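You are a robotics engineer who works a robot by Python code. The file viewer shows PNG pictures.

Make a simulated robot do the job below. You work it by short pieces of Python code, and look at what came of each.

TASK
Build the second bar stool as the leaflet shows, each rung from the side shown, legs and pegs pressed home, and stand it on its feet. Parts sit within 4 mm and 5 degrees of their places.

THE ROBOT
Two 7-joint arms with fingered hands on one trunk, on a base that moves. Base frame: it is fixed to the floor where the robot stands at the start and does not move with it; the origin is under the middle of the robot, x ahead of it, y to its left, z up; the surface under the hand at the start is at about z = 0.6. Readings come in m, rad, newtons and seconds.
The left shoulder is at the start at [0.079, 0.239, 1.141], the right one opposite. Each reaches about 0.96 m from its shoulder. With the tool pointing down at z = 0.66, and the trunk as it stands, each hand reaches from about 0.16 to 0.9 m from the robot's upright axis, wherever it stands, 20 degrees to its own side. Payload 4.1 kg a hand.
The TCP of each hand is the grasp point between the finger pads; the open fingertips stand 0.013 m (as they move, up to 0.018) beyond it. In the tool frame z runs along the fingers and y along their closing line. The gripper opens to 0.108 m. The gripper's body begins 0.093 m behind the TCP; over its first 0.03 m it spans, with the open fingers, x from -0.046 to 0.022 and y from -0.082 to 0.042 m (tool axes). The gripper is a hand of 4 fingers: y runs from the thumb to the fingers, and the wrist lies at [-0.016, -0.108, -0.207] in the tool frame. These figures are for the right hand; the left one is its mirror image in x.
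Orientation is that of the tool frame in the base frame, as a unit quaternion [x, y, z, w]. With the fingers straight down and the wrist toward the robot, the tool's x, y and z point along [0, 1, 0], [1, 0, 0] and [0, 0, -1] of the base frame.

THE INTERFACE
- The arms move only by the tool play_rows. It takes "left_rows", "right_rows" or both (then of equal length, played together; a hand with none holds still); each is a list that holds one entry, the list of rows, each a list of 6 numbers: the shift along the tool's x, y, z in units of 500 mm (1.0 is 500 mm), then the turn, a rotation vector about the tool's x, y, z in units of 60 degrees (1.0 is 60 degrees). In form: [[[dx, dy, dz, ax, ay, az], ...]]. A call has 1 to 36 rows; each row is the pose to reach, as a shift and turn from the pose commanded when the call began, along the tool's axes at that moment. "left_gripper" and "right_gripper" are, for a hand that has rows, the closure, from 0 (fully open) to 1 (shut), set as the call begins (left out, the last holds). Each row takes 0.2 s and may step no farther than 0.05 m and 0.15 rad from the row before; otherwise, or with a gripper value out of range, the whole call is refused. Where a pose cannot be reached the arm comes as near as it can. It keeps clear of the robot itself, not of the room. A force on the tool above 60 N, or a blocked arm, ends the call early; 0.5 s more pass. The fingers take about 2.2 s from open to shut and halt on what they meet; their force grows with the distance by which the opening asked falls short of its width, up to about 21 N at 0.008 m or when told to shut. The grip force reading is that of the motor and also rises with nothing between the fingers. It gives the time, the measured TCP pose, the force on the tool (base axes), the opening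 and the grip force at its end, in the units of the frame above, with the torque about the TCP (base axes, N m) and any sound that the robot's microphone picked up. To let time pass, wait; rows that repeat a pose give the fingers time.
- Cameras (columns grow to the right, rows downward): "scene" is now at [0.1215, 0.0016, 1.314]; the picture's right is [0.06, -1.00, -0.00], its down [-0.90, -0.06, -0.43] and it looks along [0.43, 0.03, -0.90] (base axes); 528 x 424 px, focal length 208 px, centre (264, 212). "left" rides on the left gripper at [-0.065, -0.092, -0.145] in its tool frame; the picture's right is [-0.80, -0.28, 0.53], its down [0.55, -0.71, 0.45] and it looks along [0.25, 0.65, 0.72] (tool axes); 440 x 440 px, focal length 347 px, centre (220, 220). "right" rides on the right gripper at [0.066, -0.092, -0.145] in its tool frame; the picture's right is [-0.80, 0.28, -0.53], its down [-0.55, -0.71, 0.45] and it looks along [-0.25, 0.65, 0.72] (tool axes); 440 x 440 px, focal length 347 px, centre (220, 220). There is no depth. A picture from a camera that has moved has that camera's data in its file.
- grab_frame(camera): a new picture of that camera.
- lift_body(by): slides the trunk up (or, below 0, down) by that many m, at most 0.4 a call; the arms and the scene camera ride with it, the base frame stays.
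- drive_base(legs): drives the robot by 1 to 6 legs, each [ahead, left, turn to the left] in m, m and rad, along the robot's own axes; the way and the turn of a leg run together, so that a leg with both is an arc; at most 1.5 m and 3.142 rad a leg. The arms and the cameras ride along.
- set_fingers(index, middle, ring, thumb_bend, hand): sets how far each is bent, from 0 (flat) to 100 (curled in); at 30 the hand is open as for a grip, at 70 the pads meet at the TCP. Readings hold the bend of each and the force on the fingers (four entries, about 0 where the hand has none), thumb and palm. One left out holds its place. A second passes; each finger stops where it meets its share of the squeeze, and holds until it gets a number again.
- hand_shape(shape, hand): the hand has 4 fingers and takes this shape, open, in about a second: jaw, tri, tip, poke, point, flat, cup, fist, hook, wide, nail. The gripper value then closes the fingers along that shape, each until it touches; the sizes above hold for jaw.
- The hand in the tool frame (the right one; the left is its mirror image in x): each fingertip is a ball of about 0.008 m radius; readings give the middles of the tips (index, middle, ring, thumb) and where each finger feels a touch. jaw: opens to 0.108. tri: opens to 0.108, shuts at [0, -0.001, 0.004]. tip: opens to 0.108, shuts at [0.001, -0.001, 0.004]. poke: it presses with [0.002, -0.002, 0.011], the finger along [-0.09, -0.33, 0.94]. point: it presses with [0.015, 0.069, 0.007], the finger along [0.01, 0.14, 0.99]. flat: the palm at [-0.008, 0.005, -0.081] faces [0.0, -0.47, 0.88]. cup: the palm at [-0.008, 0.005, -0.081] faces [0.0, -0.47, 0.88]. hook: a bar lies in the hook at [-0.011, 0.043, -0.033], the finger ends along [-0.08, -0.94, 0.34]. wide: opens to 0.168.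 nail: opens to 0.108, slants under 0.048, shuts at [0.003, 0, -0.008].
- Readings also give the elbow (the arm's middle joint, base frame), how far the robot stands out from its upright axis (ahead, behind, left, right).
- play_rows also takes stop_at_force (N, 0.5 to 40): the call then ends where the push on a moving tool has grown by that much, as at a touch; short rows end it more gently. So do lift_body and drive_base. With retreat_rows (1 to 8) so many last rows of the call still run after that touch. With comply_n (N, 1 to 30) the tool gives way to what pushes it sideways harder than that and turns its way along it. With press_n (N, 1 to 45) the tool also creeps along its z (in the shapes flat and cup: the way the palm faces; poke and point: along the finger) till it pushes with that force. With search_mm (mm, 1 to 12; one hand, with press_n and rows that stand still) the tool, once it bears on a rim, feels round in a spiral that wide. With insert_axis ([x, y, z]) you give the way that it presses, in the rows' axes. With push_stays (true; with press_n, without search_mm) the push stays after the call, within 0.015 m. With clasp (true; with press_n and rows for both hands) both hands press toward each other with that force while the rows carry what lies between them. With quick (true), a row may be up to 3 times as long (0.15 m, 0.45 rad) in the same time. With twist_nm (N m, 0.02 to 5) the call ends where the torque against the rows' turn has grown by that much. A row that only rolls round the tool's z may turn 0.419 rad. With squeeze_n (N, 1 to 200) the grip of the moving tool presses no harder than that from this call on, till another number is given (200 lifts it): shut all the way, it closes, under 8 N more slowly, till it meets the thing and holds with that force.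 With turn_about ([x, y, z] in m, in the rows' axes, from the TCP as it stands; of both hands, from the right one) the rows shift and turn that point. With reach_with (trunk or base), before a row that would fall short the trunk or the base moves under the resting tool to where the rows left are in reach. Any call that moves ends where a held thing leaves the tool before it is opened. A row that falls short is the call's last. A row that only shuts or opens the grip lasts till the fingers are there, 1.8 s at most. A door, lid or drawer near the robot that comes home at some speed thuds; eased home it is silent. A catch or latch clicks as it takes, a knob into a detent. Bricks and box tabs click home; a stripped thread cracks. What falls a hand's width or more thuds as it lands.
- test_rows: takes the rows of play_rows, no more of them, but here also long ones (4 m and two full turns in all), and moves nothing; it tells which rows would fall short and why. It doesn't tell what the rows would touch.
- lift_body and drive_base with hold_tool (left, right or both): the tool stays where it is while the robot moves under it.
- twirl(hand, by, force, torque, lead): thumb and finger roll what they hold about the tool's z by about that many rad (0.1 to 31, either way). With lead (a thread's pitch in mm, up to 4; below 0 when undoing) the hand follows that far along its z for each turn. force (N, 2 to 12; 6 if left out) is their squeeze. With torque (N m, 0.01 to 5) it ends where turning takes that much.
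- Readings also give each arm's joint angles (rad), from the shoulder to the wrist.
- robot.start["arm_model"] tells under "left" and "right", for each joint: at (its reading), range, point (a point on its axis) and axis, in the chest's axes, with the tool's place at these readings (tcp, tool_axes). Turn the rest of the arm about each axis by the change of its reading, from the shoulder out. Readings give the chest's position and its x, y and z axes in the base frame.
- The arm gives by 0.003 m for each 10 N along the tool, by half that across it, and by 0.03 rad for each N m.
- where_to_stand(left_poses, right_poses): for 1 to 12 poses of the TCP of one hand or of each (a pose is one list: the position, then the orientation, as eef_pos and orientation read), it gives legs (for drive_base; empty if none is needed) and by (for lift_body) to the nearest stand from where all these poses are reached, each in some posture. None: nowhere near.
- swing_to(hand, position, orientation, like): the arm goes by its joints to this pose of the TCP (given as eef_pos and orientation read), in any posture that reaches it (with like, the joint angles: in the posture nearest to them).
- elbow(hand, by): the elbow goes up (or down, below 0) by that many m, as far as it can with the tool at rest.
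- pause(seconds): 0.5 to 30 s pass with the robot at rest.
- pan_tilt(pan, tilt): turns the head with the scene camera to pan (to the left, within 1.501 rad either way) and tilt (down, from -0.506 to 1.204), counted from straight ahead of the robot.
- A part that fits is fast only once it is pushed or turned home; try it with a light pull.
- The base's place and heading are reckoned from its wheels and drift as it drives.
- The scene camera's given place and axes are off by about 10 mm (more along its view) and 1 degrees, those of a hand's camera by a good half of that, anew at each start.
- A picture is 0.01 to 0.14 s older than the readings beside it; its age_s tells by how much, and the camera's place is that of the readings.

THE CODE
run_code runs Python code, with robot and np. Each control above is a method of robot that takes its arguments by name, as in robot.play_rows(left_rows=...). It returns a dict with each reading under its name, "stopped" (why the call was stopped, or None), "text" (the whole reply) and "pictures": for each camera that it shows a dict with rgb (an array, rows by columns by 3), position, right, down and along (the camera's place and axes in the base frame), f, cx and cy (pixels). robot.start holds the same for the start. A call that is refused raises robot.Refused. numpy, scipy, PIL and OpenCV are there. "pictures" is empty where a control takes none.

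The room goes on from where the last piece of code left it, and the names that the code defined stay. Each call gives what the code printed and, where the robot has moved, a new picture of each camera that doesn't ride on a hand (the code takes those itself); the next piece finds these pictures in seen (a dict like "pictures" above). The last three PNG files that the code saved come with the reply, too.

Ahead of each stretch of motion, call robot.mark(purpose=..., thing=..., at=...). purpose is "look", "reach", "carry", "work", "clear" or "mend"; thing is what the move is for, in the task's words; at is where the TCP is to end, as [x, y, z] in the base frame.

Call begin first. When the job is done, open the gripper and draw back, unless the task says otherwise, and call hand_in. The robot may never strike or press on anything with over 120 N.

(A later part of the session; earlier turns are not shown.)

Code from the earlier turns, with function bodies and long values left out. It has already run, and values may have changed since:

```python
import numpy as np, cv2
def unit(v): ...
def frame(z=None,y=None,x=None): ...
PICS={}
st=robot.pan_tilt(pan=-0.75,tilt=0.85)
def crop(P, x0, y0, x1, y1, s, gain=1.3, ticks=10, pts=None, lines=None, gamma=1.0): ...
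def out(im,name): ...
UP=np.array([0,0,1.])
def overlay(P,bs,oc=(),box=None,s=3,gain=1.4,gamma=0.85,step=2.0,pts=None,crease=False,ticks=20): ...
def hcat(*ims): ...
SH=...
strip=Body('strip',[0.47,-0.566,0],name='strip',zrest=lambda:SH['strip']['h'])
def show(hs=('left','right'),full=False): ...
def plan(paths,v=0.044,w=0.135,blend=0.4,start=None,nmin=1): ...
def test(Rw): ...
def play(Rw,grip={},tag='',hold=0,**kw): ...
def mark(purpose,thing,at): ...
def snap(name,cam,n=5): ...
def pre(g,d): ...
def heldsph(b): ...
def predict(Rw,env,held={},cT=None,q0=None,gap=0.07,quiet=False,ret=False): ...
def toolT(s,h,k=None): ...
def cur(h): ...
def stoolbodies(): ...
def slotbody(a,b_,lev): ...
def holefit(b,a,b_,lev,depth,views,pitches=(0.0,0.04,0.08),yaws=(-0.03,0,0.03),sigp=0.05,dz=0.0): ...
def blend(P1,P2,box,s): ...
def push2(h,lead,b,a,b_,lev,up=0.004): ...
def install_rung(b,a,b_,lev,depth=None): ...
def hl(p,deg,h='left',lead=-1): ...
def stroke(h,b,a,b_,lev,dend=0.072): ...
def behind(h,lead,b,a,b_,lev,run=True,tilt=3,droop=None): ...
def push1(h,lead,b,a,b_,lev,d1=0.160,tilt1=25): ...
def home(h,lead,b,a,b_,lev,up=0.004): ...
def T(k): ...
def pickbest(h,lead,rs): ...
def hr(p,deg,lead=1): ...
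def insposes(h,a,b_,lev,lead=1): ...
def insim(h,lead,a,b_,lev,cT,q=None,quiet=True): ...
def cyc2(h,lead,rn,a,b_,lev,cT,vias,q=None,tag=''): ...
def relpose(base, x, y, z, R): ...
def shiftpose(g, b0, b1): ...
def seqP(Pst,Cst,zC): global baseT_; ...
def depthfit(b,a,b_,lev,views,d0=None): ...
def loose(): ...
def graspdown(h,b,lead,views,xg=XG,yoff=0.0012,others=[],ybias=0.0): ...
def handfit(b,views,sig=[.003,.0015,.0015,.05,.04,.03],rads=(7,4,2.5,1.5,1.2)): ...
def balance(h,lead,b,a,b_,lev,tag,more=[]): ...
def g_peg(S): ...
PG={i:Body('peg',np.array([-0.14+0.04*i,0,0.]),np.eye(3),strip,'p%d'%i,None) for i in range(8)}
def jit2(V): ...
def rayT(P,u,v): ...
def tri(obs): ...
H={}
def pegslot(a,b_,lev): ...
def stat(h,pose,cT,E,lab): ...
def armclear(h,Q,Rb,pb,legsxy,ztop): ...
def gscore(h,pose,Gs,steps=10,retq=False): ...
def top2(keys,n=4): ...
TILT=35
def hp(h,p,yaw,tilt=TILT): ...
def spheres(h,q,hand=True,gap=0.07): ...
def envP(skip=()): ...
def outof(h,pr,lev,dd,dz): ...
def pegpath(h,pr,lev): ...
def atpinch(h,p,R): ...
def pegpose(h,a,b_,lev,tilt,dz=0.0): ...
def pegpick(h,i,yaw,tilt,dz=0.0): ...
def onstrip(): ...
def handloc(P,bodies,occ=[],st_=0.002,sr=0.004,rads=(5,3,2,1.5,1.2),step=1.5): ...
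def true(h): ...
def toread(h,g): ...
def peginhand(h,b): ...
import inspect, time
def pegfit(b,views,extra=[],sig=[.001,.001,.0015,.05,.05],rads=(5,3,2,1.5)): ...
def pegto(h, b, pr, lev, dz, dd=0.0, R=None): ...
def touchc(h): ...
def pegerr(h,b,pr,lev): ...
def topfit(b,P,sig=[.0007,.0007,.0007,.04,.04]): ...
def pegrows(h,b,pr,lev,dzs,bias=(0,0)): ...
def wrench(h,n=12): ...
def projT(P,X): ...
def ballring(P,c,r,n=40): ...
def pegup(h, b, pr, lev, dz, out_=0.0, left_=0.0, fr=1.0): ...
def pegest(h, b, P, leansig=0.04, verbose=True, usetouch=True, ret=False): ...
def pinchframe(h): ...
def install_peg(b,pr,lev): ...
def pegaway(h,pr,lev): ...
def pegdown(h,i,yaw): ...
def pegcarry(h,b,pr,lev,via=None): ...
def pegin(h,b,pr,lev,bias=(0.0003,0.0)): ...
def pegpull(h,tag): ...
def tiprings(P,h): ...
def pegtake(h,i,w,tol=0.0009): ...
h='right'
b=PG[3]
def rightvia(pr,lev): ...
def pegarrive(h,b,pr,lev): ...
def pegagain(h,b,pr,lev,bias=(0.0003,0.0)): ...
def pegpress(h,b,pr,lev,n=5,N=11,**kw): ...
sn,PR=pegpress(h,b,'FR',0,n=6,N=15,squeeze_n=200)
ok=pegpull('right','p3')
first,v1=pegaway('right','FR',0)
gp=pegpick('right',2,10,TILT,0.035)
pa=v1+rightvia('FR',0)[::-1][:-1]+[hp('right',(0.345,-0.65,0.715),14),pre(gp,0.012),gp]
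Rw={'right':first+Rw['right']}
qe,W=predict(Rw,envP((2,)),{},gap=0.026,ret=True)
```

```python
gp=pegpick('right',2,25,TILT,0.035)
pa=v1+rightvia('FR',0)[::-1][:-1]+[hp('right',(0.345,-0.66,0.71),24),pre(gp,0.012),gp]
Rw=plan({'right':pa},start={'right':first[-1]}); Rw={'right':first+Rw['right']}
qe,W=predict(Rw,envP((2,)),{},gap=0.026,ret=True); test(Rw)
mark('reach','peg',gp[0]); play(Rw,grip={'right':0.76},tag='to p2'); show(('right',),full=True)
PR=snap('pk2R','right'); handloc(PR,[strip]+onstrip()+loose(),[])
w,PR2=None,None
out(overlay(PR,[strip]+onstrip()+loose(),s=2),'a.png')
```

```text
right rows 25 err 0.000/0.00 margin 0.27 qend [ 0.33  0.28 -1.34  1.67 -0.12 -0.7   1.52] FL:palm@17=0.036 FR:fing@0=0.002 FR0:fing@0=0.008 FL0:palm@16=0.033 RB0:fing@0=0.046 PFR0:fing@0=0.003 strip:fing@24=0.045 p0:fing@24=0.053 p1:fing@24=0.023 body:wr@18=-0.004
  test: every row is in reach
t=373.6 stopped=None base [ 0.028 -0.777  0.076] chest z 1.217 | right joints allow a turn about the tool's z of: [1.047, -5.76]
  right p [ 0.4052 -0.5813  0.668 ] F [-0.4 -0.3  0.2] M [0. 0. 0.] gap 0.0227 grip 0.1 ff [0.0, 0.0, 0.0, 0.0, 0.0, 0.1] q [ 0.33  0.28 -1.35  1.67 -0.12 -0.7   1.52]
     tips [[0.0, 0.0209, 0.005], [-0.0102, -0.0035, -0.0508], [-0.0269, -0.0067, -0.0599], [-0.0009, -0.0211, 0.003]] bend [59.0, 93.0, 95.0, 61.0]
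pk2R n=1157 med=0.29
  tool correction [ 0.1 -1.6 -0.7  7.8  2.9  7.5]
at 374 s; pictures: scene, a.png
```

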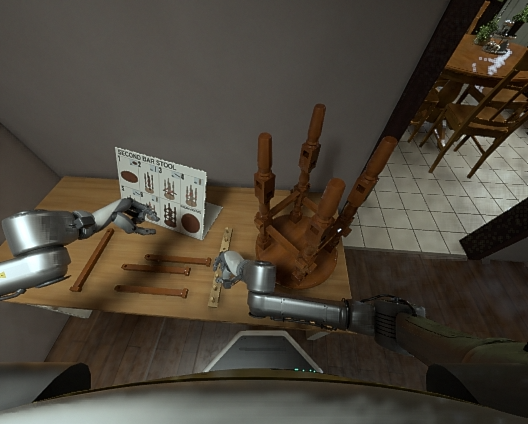

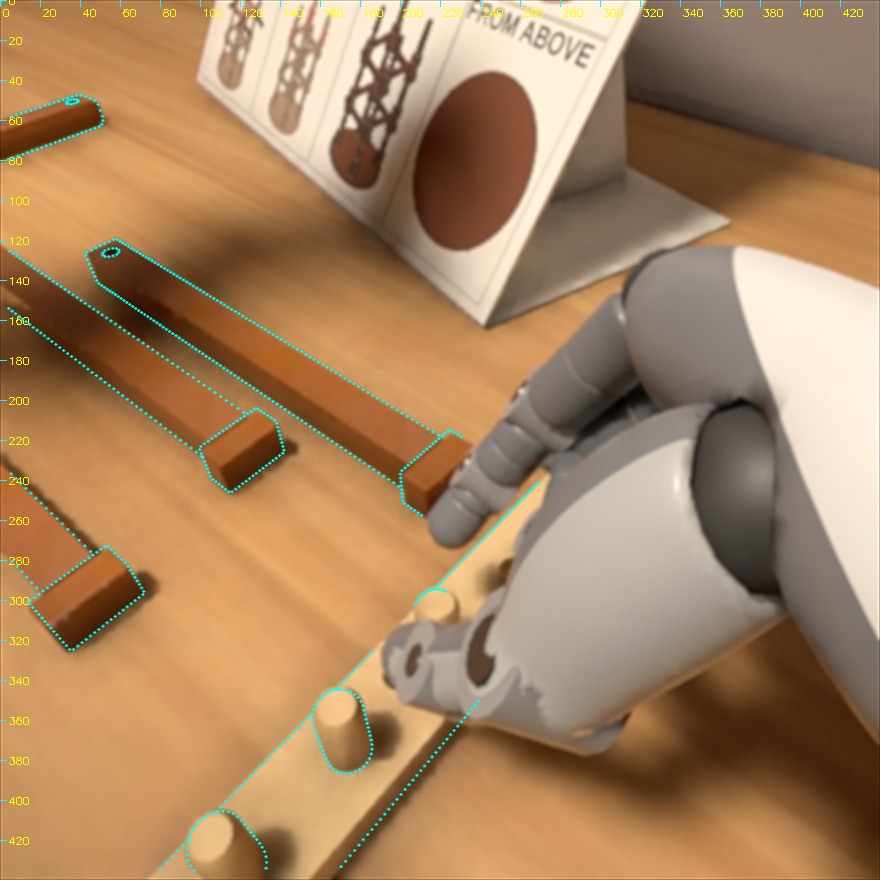

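```python
def pegdown(h,i,yaw):
    b=PG[i]; g=toread(h,pegpick(h,i,yaw,TILT,0.0)); c=cur(h); hgt=c[0][2]-g[0][2]
    rw=[pre(g,min(hgt,0.035)*0.75),pre(g,0.012),pre(g,0.003),g]
    predict({h:rw},envP((i,)),{},gap=0.026)
    mark('reach','peg',g[0]); play({h:rw},tag='down p%d'%i); show((h,))
    P=snap('pk%d%s2'%(i,h[0]),h); handloc(P,[strip]+onstrip()+loose(),[]); return peginhand(h,b),P
h='right'; b=PG[2]
w,PR=pegdown(h,2,25)
if np.linalg.norm(st[h+'_ft_force'])<2 and np.linalg.norm(w)<0.0045: ok=pegtake(h,2,w)
```

```text
right rows 4 err 0.000/0.00 margin 0.66 qend [ 0.3   0.25 -1.33  1.55 -0.17 -0.58  1.52] FR0:wr@0=0.055 r2:fing@3=0.041 strip:fing@3=0.010 p0:fing@3=0.044 p1:fing@2=0.009
t=374.9 stopped=None base [ 0.028 -0.777  0.076] chest z 1.217 | right joints allow a turn about the tool's z of: [1.047, -5.76]
  right p [ 0.4057 -0.5787  0.6392] F [ 0.3 -1.1 -0.4] M [-0.02  0.01  0.  ] gap 0.0227 grip 0.2 ff [0.1, 0.0, 0.0, 0.0, 0.0, 0.0] q [ 0.28  0.25 -1.32  1.56 -0.19 -0.6   1.52]
pk2r2 n=1142 med=0.34
  tool correction [-0.4 -0.6 -1.1  2.4  4.3  5.4]
  peg centre from pinch (tool mm) [-1.3  0.5  1.2] world [ 0.6 -0.1 -1.7] axis in pinch frame [ 0.572  0.008 -0.82 ]
pk2r3 n=1133 med=0.35
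  tool correction [ 0.2 -0.9 -1.1  1.7  4.1  4.9]
  peg centre from pinch (tool mm) [ 0.2 -0.3  0.1] world [-0.4  0.1  0. ] axis in pinch frame [ 0.572  0.009 -0.82 ]
t=376.5 stopped=None base [ 0.028 -0.777  0.076] chest z 1.217 | left_mean force: [0.17, 0.0, -0.03] | right_mean force: [0.25, -0.18, 0.16] | right_touch: [[0.0029, 0.0058, 0.0047], None, None, [0.0011, -0.0077, 0.0032]] | right joints allow a turn about the tool's z of: [1.047, -5.76]
  right p [ 0.407  -0.5793  0.637 ] F [-1.  -0.7 -0.6] M [0.01 0.06 0.01] gap 0.0082 grip 20.4 ff [14.6, 0.0, 0.0, 0.0, 15.6, 0.0] q [ 0.28  0.25 -1.32  1.55 -0.19 -0.6   1.52]
     tips [[0.0041, 0.0089, 0.0044], [-0.0099, -0.0036, -0.0538], [-0.0273, -0.0072, -0.0628], [0.0007, -0.0136, 0.0026]] bend [70.0, 95.0, 97.0, 66.0]
  pk2r3 n=48 top px [216.8 276.5] r 5.19 | pinch pt [-0.1  0.5  4.3] tip [-17.5  -0.   27.6] | lean to index -1, pivot 30 mrad
  pk2r4 n=48 top px [214.  277.3] r 5.21 | pinch pt [ 1.3 -0.6  4.4] tip [-15.7  -0.6  27.9] | lean to index -18, pivot 18 mrad
  top moved px [-2.8  0.8]
at 377 s; pictures: scene, a.png
```

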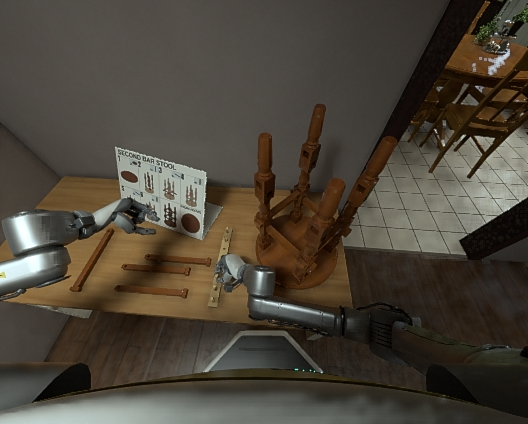

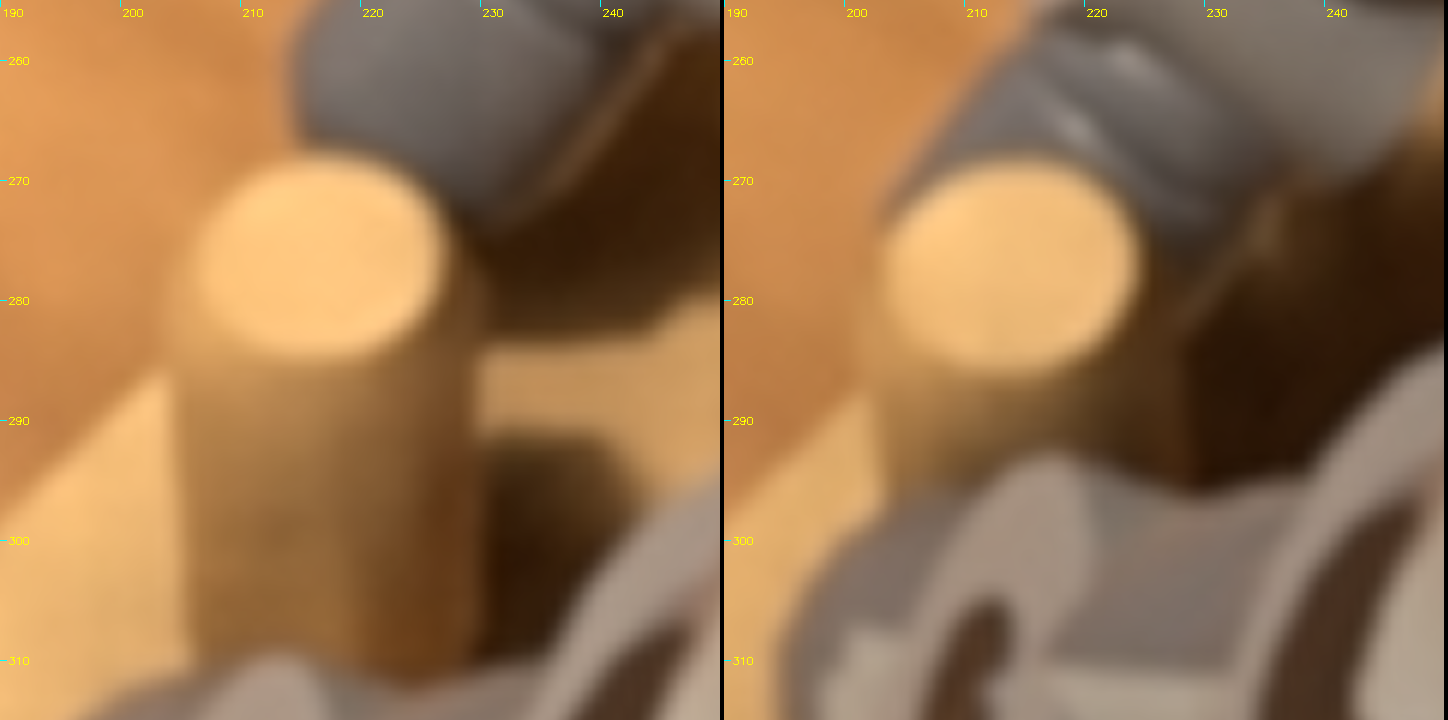

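```python
P2=snap('pk2r5',h); handloc(P2,[strip]+onstrip()+loose(),[])
tp,tR=true(h); 
ps,Rs=strip.pose(); p1=PG[1].pose()[0]; p0=PG[0].pose()[0]; pp=p1+(p1-p0)
print('upright on the strip: top px',projT(P2,pp+UP*SH['peg']['h'])[0],' pinch pt',(tR.T@(pp+UP*0.017-tp)*1000).round(1),'tip',(tR.T@(pp-UP*0.012-tp)*1000).round(1))
print('before',projT(PICS['pk2r3'],pp+UP*SH['peg']['h'])[0])
out(hcat(overlay(PICS['pk2r3'],[strip]+onstrip()+loose(),box=(80,180,300,400),s=4),overlay(P2,[strip]+onstrip()+loose(),box=(80,180,300,400),s=4)),'a.png')
```

```text
pk2r5 n=1092 med=0.34
  tool correction [ 0.2 -0.8 -1.3  3.7  4.9  5.9]
upright on the strip: top px [[216.1893 277.0063]]  pinch pt [0.1 0.4 5.4] tip [-16.6  -0.3  29.2]
before [[216.2433 277.0527]]
at 377 s; pictures: a.png
```

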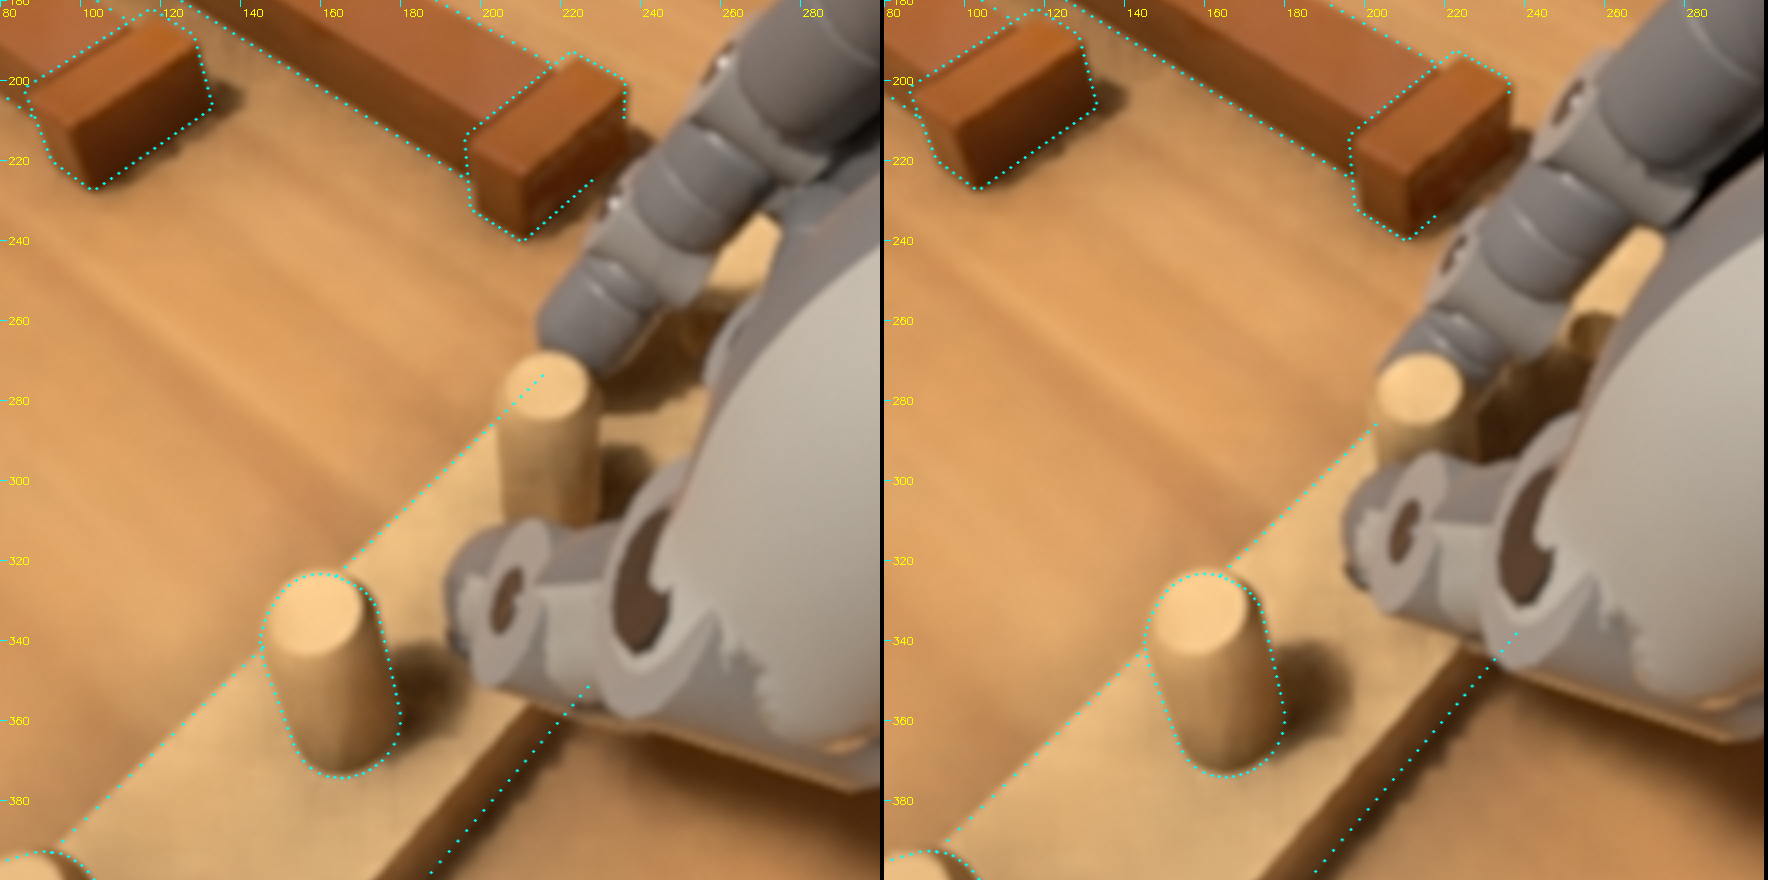

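```python
def setpeg(h,b,P,uv,dtip=np.zeros(3)):
    # top on the ray through uv at its old height in the pinch, the pin's tip shifted by dtip (tool axes)
    tp,tR=toolT(P['state'],h,P['station']); o,dr=rayT(P,*uv); o=tR.T@(o-tp); dr=tR.T@dr
    ax=b.R[:,2]; top0=b.t+ax*SH['peg']['h']; top=o+dr*((top0-o)@ax)/(dr@ax); tip=b.t-ax*0.012+dtip
    ax=unit(top-tip); b.R=frame(z=ax,x=b.R[:,0]); b.t=top-ax*SH['peg']['h']; b.top0=np.array(uv)
setpeg(h,b,P2,(214.0-0.5,277.3+0.4),np.array([0.0003,0,0.0002])); peginhand(h,b); H[h]=heldsph(b)
via=rightvia('LB',0); via[0]=hp('right',(0.34,-0.66,0.715),24)
Rw=pegcarry(h,b,'LB',0,via=via)
qe,W=predict(Rw,envP((2,)),H,gap=0.012,ret=True); test(Rw); print(W[h]['Q'][12:].round(2))
```

```text
peg centre from pinch (tool mm) [ 1.1 -1.   0.7] world [-1.4  0.8  0. ] axis in pinch frame [ 0.591 -0.013 -0.807]
  right rows 29 err 0.000/0.00 margin 0.27 qend [ 1.12  0.9  -1.57  1.07 -0.4   0.82  2.3 ] BR:fing@28=0.006 FL:palm@9=0.035 FR:fing@19=0.053 FR0:palm@9=0.030 FL0:palm@10=0.034 LB0:held@28=0.009 RB0:held@28=0.050 PRB0:held@28=0.040 PFR0:held@22=0.048 r2:fing@0=0.049 strip:fing@0=0.014 p0:fing@0=0.049 p1:fing@0=0.014 body:wr@8=-0.002
  test: every row is in reach
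[[-0.1   1.23 -1.15  2.22 -0.27 -0.21  1.58]
 [-0.09  1.33 -1.11  2.18 -0.23 -0.07  1.58]
 [-0.02  1.42 -1.13  2.12 -0.18  0.07  1.59]
 [ 0.08  1.49 -1.18  2.05 -0.14  0.21  1.61]
 [ 0.23  1.53 -1.26  1.96 -0.14  0.34  1.67]
 [ 0.38  1.55 -1.35  1.86 -0.18  0.47  1.76]
 [ 0.53  1.53 -1.4   1.75 -0.23  0.58  1.85]
 [ 0.65  1.5  -1.44  1.64 -0.28  0.7   1.94]
 [ 0.75  1.45 -1.46  1.51 -0.31  0.81  2.  ]
 [ 0.85  1.37 -1.48  1.39 -0.34  0.88  2.06]
 [ 0.92  1.28 -1.5   1.3  -0.36  0.91  2.11]
 [ 0.99  1.19 -1.52  1.2  -0.37  0.93  2.16]
 [ 1.04  1.1  -1.54  1.12 -0.38  0.93  2.19]
 [ 1.08  1.02 -1.55  1.08 -0.38  0.91  2.23]
 [ 1.11  0.94 -1.56  1.03 -0.38  0.89  2.27]
 [ 1.13  0.89 -1.57  1.02 -0.39  0.86  2.29]
 [ 1.12  0.9  -1.57  1.07 -0.4   0.82  2.3 ]]
at 377 s; pictures: scene
```

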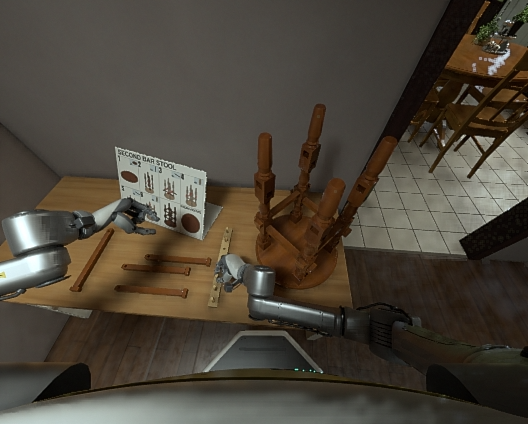

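```python
mark('carry','peg',Rw[h][-1][0]); play(Rw,tag='carry p2'); show((h,),full=True); PR=pegarrive(h,b,'LB',0)
```

```text
t=382.8 stopped=None base [ 0.028 -0.777  0.076] chest z 1.218 | right_touch: [[0.0013, 0.0074, 0.0033], None, None, [0.001, -0.0069, 0.0031]] | right joints allow a turn about the tool's z of: [0.873, -0.698]
  right p [ 0.7153 -0.8894  0.8746] F [0.2 0.1 0.8] M [-0.03  0.01  0.01] gap 0.0069 grip 19.7 ff [18.3, 0.0, 0.0, 0.0, 18.2, 0.0] q [ 1.1   0.9  -1.52  1.09 -0.46  0.81  2.34]
     tips [[0.0008, 0.0083, 0.0035], [-0.0094, -0.002, -0.0635], [-0.0264, -0.0049, -0.0709], [0.0008, -0.0117, 0.0017]] bend [70.0, 100.0, 100.0, 66.0]
inp2a n=1627 med=0.40
  tool correction [ 0.7 -0.2  0.2  0.4 -2.2  4.2]
  inp2a n=2 top px [213.1 279.5] r 4.88 | pinch pt [ 0.2 -0.3  7.1] tip [-16.9  -0.4  30.4] | lean to index -15, pivot 23 mrad
  top moved px since the pick [-0.4  1.8]
  pin tip from hole: out 5.0 left -0.3 | head base up 24.1 mm | lean out -24 left -9 mrad
at 383 s; pictures: scene, a.png
```

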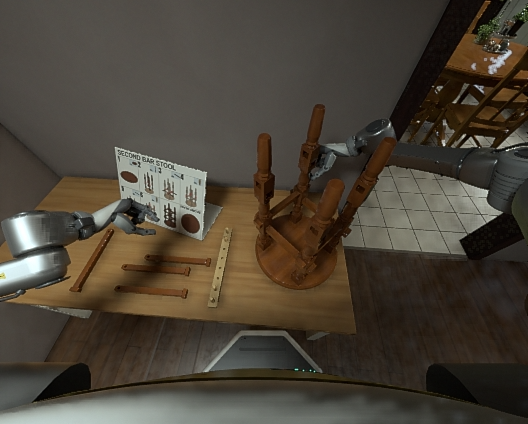

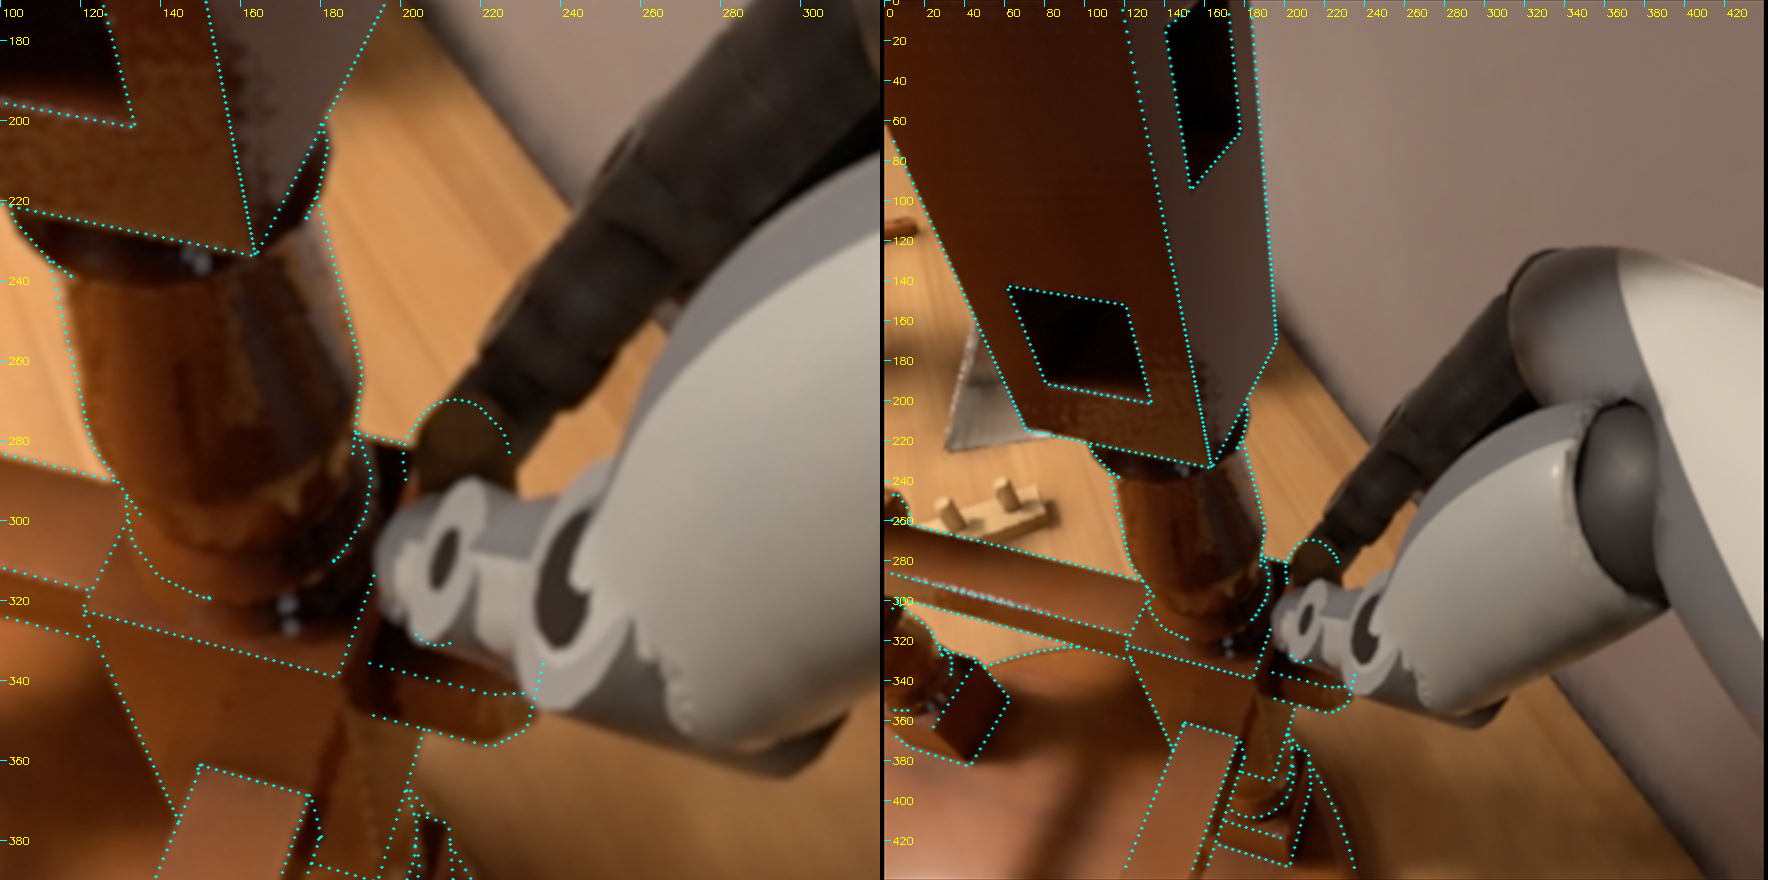

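```python
PR=snap('inp2a2',h,25)
def enhpeg(P,box=(185,250,250,315),s=13,pts=None):
    im=P['rgbf'].astype(np.float32); x0,y0,x1,y1=box; sub=im[y0+10:y0+45,x0+15:x0+50]; 
    Q=dict(P); gm=np.percentile(sub,70); Q['rgbf']=np.clip(im*110/gm,0,255); return crop(Q,*box,s,gain=1.0,ticks=5,pts=pts)
def topring(P,b):
    p,R=b.pose(P); t=np.linspace(0,2*np.pi,30); return projT(P,p+R[:,2]*SH['peg']['h']+0.0049*(np.outer(np.cos(t),R[:,0])+np.outer(np.sin(t),R[:,1])))[0]
out(hcat(enhpeg(PR,pts=[(topring(PR,b),(0,255,255))]),enhpeg(PICS['pk2r5'],pts=[(topring(PICS['pk2r5'],b),(0,255,255))])),'a.png')
```

```text
at 383 s; pictures: a.png
```

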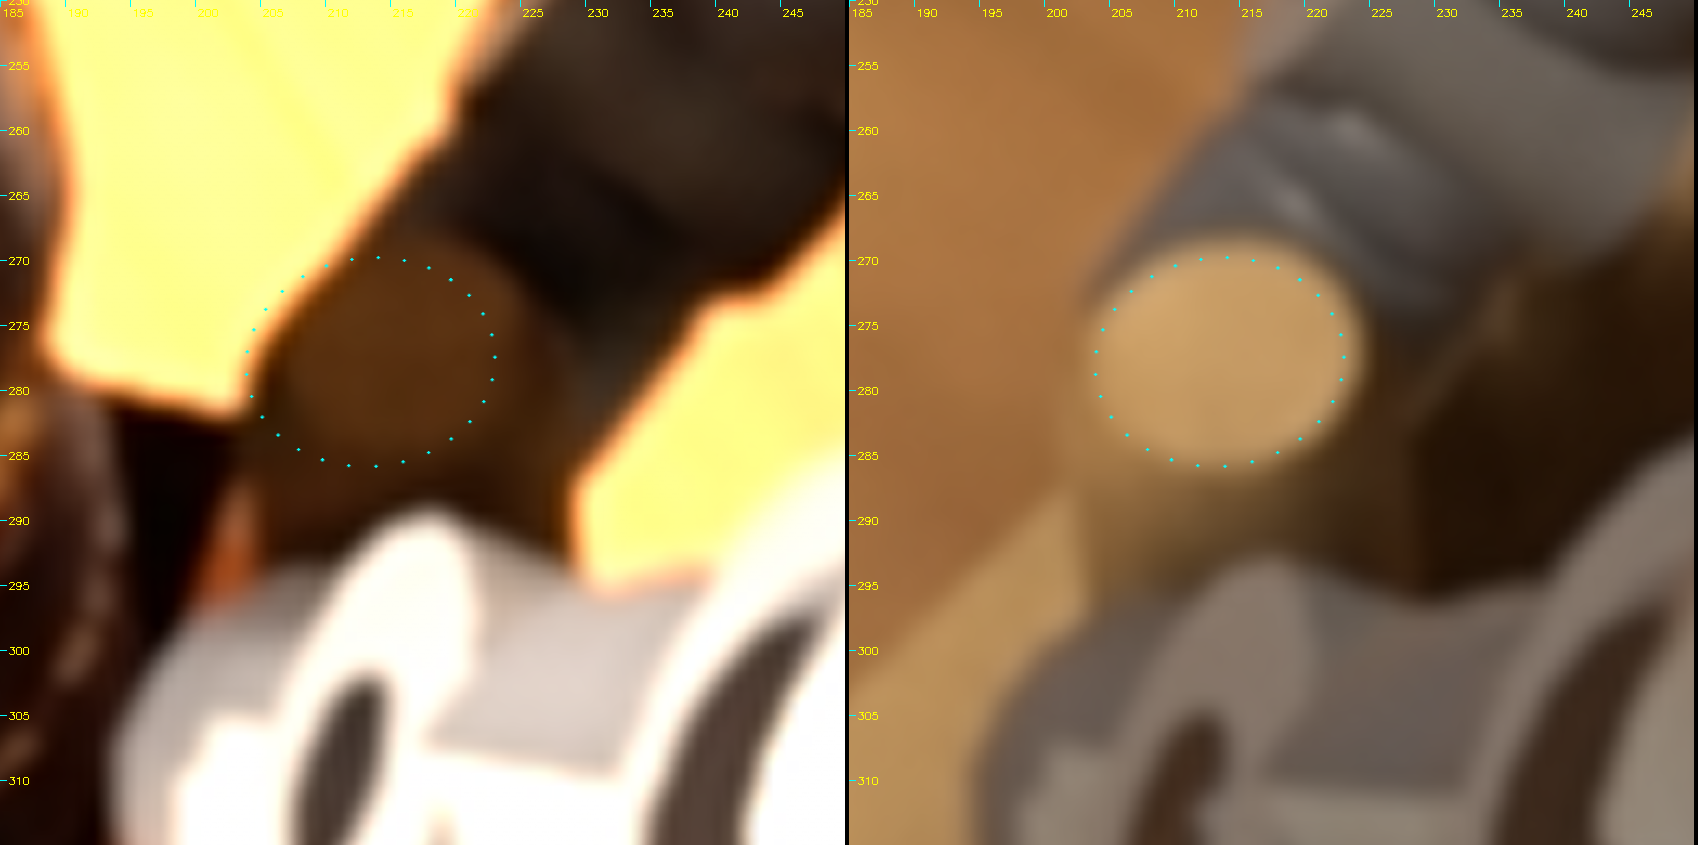

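```python
handloc(PR,stoolbodies(),[b]); setpeg(h,b,PR,(216.2-0.5,276.0+0.4),np.array([-0.0009,0.0009,-0.0006])); peginhand(h,b)
PR=pegin(h,b,'LB',0,bias=(0.0003,0.0))
out(overlay(PR,stoolbodies()+[b],box=(120,200,290,370),s=5,crease=True,step=2,gain=1.8),'a.png')
```

```text
inp2a2 n=1625 med=0.40
  tool correction [ 0.7 -0.2  0.1  0.5 -2.2  4.3]
  peg centre from pinch (tool mm) [0.3 0.  0.1] world [-0.2  0.3  0.1] axis in pinch frame [ 0.595 -0.009 -0.804]
  pin tip from hole: out 6.1 left 0.6 | head base up 24.2 mm | lean out -30 left -5 mrad
  right rows 6 err 0.000/0.00 margin 0.67 qend [ 1.07  0.86 -1.52  1.03 -0.44  0.83  2.31] BR:fing@3=0.001 FR:cam@3=0.057 LB0:fing@5=0.016 RB0:fing@5=0.054 PRB0:fing@5=0.036
t=384.6 stopped=None base [ 0.028 -0.777  0.076] chest z 1.218 | right_touch: [[0.0018, 0.0066, 0.0038], None, None, [0.0011, -0.0066, 0.0027]] | right joints allow a turn about the tool's z of: [0.524, -0.698]
  right p [ 0.7112 -0.8862  0.8569] F [-0.5  0.1  3.5] M [ 0.02  0.02 -0.05] gap 0.0066 grip 20.0 ff [19.0, 0.0, 0.0, 0.1, 18.9, 0.1] q [ 1.07  0.88 -1.52  1.06 -0.45  0.81  2.31]
inp2b n=1587 med=0.42
  tool correction [ 1.1  0.4 -1.5  2.3 -1.   5. ]
  inp2b n=15 top px [217.8 276.7] r 5.02 | pinch pt [-0.3  0.4  3.8] tip [-17.5   0.1  27.2] | lean to index -9, pivot 22 mrad
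  pin tip from hole: out 1.0 left 0.8 | head base up 8.1 mm | lean out -13 left -7 mrad
at 385 s; pictures: scene, a.png
```

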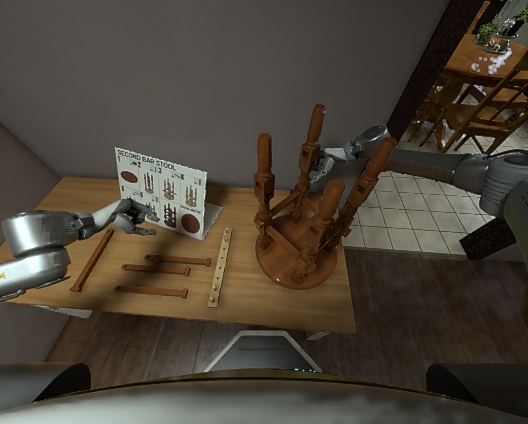

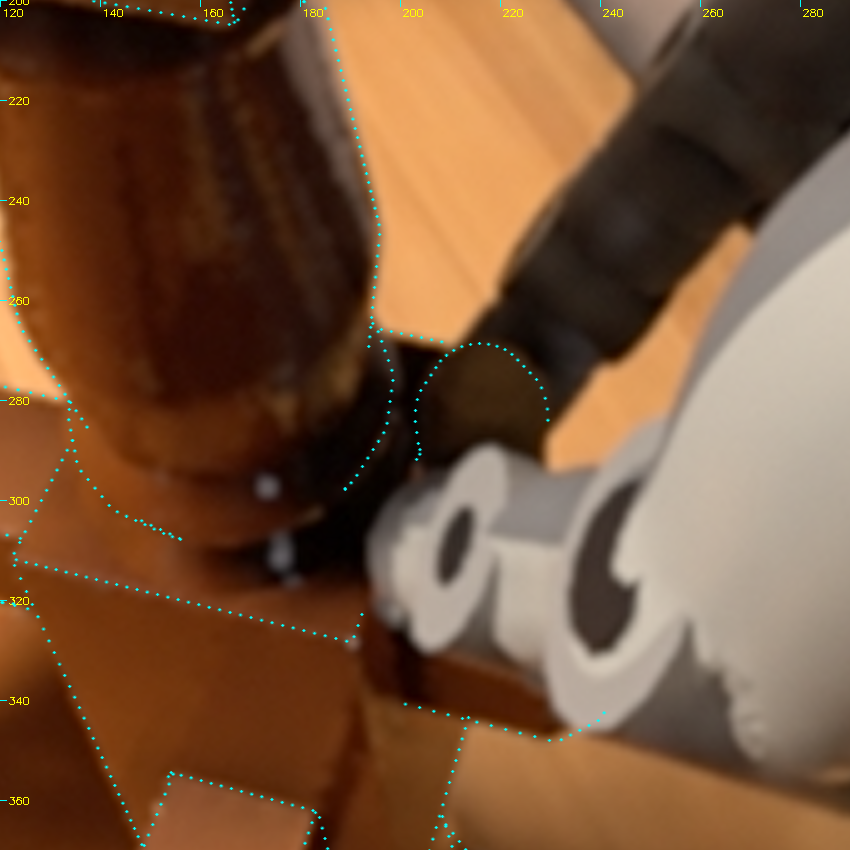

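```python
sn,PR=pegpress(h,b,'LB',0,n=11,N=14.5,squeeze_n=200); print(sn)
if sn: print(pegpull(h,'p2'))
out(overlay(PR,stoolbodies()+[b],box=(120,200,290,370),s=5,crease=True,step=2,gain=2.4),'a.png')
```

```text
t=387.3 stopped=None base [ 0.028 -0.777  0.076] chest z 1.218 | left_mean force: [-0.07, 0.07, 0.08] | right_mean force: [-0.18, -1.15, 9.44] | right_touch: [[0.002, 0.0068, 0.0053], None, None, [0.0014, -0.0057, 0.0033]] | right joints allow a turn about the tool's z of: [0.524, -0.524] | heard: snap
  right p [ 0.7114 -0.886   0.8469] F [-0.5 -0.6 13.2] M [0.05 0.05 0.  ] gap 0.0057 grip 20.4 ff [22.7, 0.0, 0.1, 0.0, 22.2, 0.0] q [ 1.05  0.86 -1.51  1.03 -0.44  0.82  2.29]
  moved [ 0.0002  0.0002 -0.01  ]
inp2c n=1518 med=0.41
  tool correction [ 0.7  0.2 -0.8 -0.3 -0.8  5.2]
  inp2c n=9 top px [216.6 268.2] r 4.84 | pinch pt [3.3 1.9 0.4] tip [-13.9   1.4  23.7] | lean to index -1, pivot 23 mrad
  pin tip from hole: out 0.9 left 1.0 | head base up -2.7 mm | lean out -11 left -9 mrad
True
t=388.9 stopped=stopped in row 6 (right hand): the force on the tool changed by as much as was asked; the commanded pose now lies on the row's line, as far along as the tool got base [ 0.028 -0.777  0.076] chest z 1.218 | right_touch: [[0.0016, 0.0072, 0.0046], None, None, [0.0007, -0.0062, 0.0023]] | right joints allow a turn about the tool's z of: [0.524, -0.698] | stopped in row 6 (right hand): the force on the tool changed by as much as was asked; the commanded pose now lies on the row's line, as far along as the tool got
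  right p [ 0.7125 -0.8848  0.849 ] F [-0.  -1.7 -1.2] M [ 0.    0.   -0.01] gap 0.0058 grip 20.9 ff [20.9, 0.0, 0.0, 0.1, 19.2, 0.0] q [ 1.06  0.87 -1.52  1.04 -0.44  0.81  2.31]
  rose 2.1 mm
True
at 389 s; pictures: scene, a.png
```

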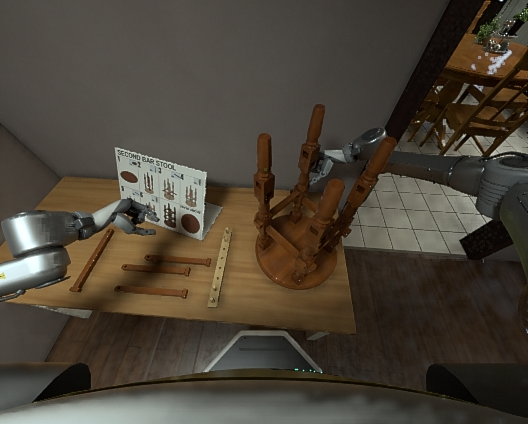

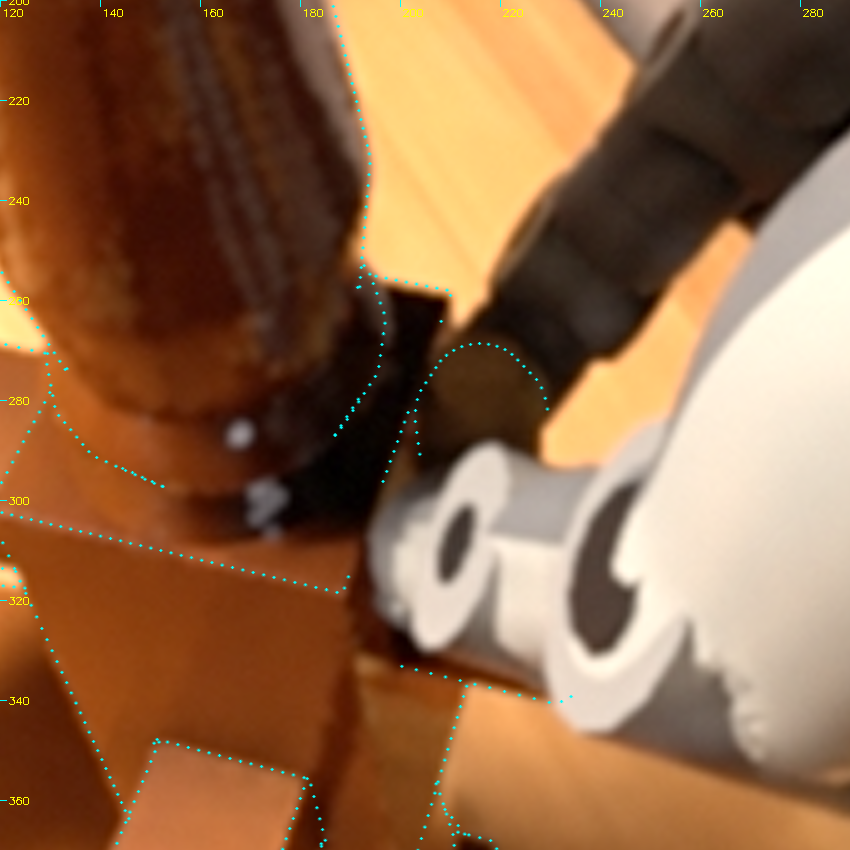

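```python
install_peg(PG[2],'LB',0); H.pop('right',None)
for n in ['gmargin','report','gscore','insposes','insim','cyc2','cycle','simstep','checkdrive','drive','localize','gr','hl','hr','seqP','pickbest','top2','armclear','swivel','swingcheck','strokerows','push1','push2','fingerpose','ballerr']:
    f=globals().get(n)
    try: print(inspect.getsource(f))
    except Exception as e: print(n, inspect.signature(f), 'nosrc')
```

```text
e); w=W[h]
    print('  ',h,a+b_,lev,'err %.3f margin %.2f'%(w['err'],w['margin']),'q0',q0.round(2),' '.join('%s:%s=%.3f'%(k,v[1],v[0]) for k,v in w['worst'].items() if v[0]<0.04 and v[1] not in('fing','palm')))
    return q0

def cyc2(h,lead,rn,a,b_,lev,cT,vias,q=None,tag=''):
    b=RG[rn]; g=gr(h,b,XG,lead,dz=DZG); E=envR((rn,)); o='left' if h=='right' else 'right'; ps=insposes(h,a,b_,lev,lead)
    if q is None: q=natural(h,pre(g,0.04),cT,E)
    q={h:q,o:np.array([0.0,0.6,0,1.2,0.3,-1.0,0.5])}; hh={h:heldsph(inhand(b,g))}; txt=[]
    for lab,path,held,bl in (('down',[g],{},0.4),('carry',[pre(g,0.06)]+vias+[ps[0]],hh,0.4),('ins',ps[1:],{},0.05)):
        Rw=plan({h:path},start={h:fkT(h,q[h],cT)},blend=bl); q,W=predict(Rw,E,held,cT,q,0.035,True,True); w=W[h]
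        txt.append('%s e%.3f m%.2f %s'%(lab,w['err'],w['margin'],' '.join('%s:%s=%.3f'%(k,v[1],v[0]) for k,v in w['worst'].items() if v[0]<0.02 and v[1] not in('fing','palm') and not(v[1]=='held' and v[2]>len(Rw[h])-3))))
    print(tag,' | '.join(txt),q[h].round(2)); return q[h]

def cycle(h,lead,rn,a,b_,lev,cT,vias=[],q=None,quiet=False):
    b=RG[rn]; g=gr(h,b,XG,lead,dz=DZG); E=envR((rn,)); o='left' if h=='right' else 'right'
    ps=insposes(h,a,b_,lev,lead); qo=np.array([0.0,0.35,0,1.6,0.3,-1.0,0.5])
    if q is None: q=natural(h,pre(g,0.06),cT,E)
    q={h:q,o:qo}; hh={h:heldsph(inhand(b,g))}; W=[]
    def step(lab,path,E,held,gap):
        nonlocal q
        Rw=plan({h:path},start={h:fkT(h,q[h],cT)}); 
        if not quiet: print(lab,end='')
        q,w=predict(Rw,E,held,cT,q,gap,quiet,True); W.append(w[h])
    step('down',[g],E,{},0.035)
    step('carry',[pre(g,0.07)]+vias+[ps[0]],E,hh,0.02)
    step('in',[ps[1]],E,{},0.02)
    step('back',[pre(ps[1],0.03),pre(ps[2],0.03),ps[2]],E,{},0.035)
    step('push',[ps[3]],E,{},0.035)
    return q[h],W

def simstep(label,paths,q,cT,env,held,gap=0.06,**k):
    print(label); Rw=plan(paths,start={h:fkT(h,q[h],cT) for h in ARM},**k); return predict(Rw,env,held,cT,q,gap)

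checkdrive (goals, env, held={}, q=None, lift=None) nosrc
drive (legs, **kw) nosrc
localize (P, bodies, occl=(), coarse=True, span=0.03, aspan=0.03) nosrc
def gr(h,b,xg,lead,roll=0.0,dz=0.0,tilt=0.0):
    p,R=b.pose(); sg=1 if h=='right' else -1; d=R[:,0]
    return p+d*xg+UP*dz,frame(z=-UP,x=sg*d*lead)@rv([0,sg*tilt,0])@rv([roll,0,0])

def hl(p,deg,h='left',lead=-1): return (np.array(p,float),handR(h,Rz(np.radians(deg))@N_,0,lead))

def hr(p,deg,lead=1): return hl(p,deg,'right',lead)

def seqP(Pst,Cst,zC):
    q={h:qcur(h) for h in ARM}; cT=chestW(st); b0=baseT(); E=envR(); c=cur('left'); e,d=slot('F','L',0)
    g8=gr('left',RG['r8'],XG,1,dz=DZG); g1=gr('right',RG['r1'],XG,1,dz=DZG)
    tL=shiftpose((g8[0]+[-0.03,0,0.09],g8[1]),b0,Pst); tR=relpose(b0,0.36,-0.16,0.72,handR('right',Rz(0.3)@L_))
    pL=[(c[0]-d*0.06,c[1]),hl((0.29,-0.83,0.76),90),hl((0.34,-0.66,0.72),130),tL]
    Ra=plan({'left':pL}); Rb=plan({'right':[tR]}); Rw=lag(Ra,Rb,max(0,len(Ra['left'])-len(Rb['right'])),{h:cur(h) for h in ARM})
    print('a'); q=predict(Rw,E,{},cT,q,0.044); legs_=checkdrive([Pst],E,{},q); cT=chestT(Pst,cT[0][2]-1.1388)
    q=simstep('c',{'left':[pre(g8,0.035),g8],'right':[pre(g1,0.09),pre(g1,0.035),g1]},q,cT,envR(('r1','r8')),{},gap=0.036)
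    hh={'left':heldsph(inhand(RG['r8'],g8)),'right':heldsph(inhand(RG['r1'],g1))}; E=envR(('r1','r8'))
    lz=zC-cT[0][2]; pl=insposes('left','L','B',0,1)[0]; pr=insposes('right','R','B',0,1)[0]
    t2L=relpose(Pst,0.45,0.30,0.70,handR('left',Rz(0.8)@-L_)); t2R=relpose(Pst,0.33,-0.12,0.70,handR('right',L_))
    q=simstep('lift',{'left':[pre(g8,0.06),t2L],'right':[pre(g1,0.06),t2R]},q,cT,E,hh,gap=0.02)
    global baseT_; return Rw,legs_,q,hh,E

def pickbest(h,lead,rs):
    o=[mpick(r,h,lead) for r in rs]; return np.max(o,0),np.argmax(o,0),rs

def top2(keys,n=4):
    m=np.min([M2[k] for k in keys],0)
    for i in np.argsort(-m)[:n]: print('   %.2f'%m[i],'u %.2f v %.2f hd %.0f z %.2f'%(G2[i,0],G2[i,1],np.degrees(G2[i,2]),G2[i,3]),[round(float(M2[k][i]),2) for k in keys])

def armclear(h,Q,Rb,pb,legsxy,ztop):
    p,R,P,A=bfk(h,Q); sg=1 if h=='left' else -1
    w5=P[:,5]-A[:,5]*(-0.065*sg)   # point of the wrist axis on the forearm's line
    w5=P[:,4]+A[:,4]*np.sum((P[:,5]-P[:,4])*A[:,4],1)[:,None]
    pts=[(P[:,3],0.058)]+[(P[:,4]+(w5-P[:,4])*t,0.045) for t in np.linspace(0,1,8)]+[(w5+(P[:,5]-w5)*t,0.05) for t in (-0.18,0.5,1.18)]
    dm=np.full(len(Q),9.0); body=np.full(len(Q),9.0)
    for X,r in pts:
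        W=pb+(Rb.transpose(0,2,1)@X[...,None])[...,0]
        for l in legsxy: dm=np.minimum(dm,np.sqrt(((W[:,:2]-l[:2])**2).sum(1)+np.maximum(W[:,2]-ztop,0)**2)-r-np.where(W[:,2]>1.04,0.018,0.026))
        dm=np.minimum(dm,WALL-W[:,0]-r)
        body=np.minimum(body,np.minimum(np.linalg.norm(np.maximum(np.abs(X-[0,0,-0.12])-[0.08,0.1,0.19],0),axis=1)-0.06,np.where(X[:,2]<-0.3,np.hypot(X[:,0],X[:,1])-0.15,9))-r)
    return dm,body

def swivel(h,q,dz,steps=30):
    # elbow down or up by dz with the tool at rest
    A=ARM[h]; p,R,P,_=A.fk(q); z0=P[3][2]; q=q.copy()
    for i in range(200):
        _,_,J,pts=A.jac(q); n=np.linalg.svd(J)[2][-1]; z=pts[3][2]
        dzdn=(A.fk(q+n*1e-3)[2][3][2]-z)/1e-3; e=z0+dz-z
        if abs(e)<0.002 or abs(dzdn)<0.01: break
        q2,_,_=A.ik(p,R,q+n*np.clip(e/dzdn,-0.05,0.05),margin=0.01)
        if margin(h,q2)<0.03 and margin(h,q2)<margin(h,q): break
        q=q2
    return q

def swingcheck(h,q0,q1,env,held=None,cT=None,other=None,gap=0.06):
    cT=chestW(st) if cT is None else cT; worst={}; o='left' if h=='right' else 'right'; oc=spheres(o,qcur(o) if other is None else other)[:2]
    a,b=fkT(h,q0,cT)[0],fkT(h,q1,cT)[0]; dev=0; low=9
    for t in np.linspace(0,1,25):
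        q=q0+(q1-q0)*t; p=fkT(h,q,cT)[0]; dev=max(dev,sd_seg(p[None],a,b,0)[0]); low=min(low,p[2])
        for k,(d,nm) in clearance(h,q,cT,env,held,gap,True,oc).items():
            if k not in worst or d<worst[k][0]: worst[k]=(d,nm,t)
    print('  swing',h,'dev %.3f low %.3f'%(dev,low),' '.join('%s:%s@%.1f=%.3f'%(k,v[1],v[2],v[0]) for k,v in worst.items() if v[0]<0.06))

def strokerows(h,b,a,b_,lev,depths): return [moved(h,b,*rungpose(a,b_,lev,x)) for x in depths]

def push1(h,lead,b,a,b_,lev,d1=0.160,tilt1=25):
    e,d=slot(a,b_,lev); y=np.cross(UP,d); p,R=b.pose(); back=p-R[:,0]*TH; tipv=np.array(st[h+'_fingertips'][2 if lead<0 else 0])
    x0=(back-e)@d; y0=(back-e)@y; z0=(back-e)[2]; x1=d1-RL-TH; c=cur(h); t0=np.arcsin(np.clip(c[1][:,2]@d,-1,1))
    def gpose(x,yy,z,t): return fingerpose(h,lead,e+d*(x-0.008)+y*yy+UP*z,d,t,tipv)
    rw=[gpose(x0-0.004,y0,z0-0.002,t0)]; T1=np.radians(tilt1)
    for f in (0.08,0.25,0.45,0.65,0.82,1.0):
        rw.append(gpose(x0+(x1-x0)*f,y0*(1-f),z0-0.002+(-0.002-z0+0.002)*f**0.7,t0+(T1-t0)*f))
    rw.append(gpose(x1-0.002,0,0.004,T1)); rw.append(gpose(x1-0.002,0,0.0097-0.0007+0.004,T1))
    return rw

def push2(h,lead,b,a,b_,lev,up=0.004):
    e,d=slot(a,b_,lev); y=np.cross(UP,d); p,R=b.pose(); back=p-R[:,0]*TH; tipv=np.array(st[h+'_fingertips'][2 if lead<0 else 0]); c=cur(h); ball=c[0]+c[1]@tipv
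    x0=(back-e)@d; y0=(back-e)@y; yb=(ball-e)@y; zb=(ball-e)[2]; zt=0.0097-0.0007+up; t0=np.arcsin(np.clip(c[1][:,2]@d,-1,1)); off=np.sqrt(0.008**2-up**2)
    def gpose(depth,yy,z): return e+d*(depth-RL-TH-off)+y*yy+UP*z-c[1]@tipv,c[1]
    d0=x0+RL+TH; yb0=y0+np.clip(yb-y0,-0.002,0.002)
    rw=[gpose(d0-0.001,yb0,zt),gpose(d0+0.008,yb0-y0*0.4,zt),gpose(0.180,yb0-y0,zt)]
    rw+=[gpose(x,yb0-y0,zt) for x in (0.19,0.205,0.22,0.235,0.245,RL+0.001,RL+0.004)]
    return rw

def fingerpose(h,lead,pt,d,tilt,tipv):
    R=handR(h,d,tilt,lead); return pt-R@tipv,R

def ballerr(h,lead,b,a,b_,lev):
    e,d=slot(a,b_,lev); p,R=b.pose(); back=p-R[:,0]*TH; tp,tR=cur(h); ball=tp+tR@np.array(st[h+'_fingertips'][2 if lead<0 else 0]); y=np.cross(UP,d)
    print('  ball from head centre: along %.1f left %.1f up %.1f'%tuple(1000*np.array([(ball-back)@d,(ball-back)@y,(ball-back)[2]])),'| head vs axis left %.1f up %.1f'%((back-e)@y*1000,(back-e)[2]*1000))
at 389 s; pictures: none, as the robot has not moved
```

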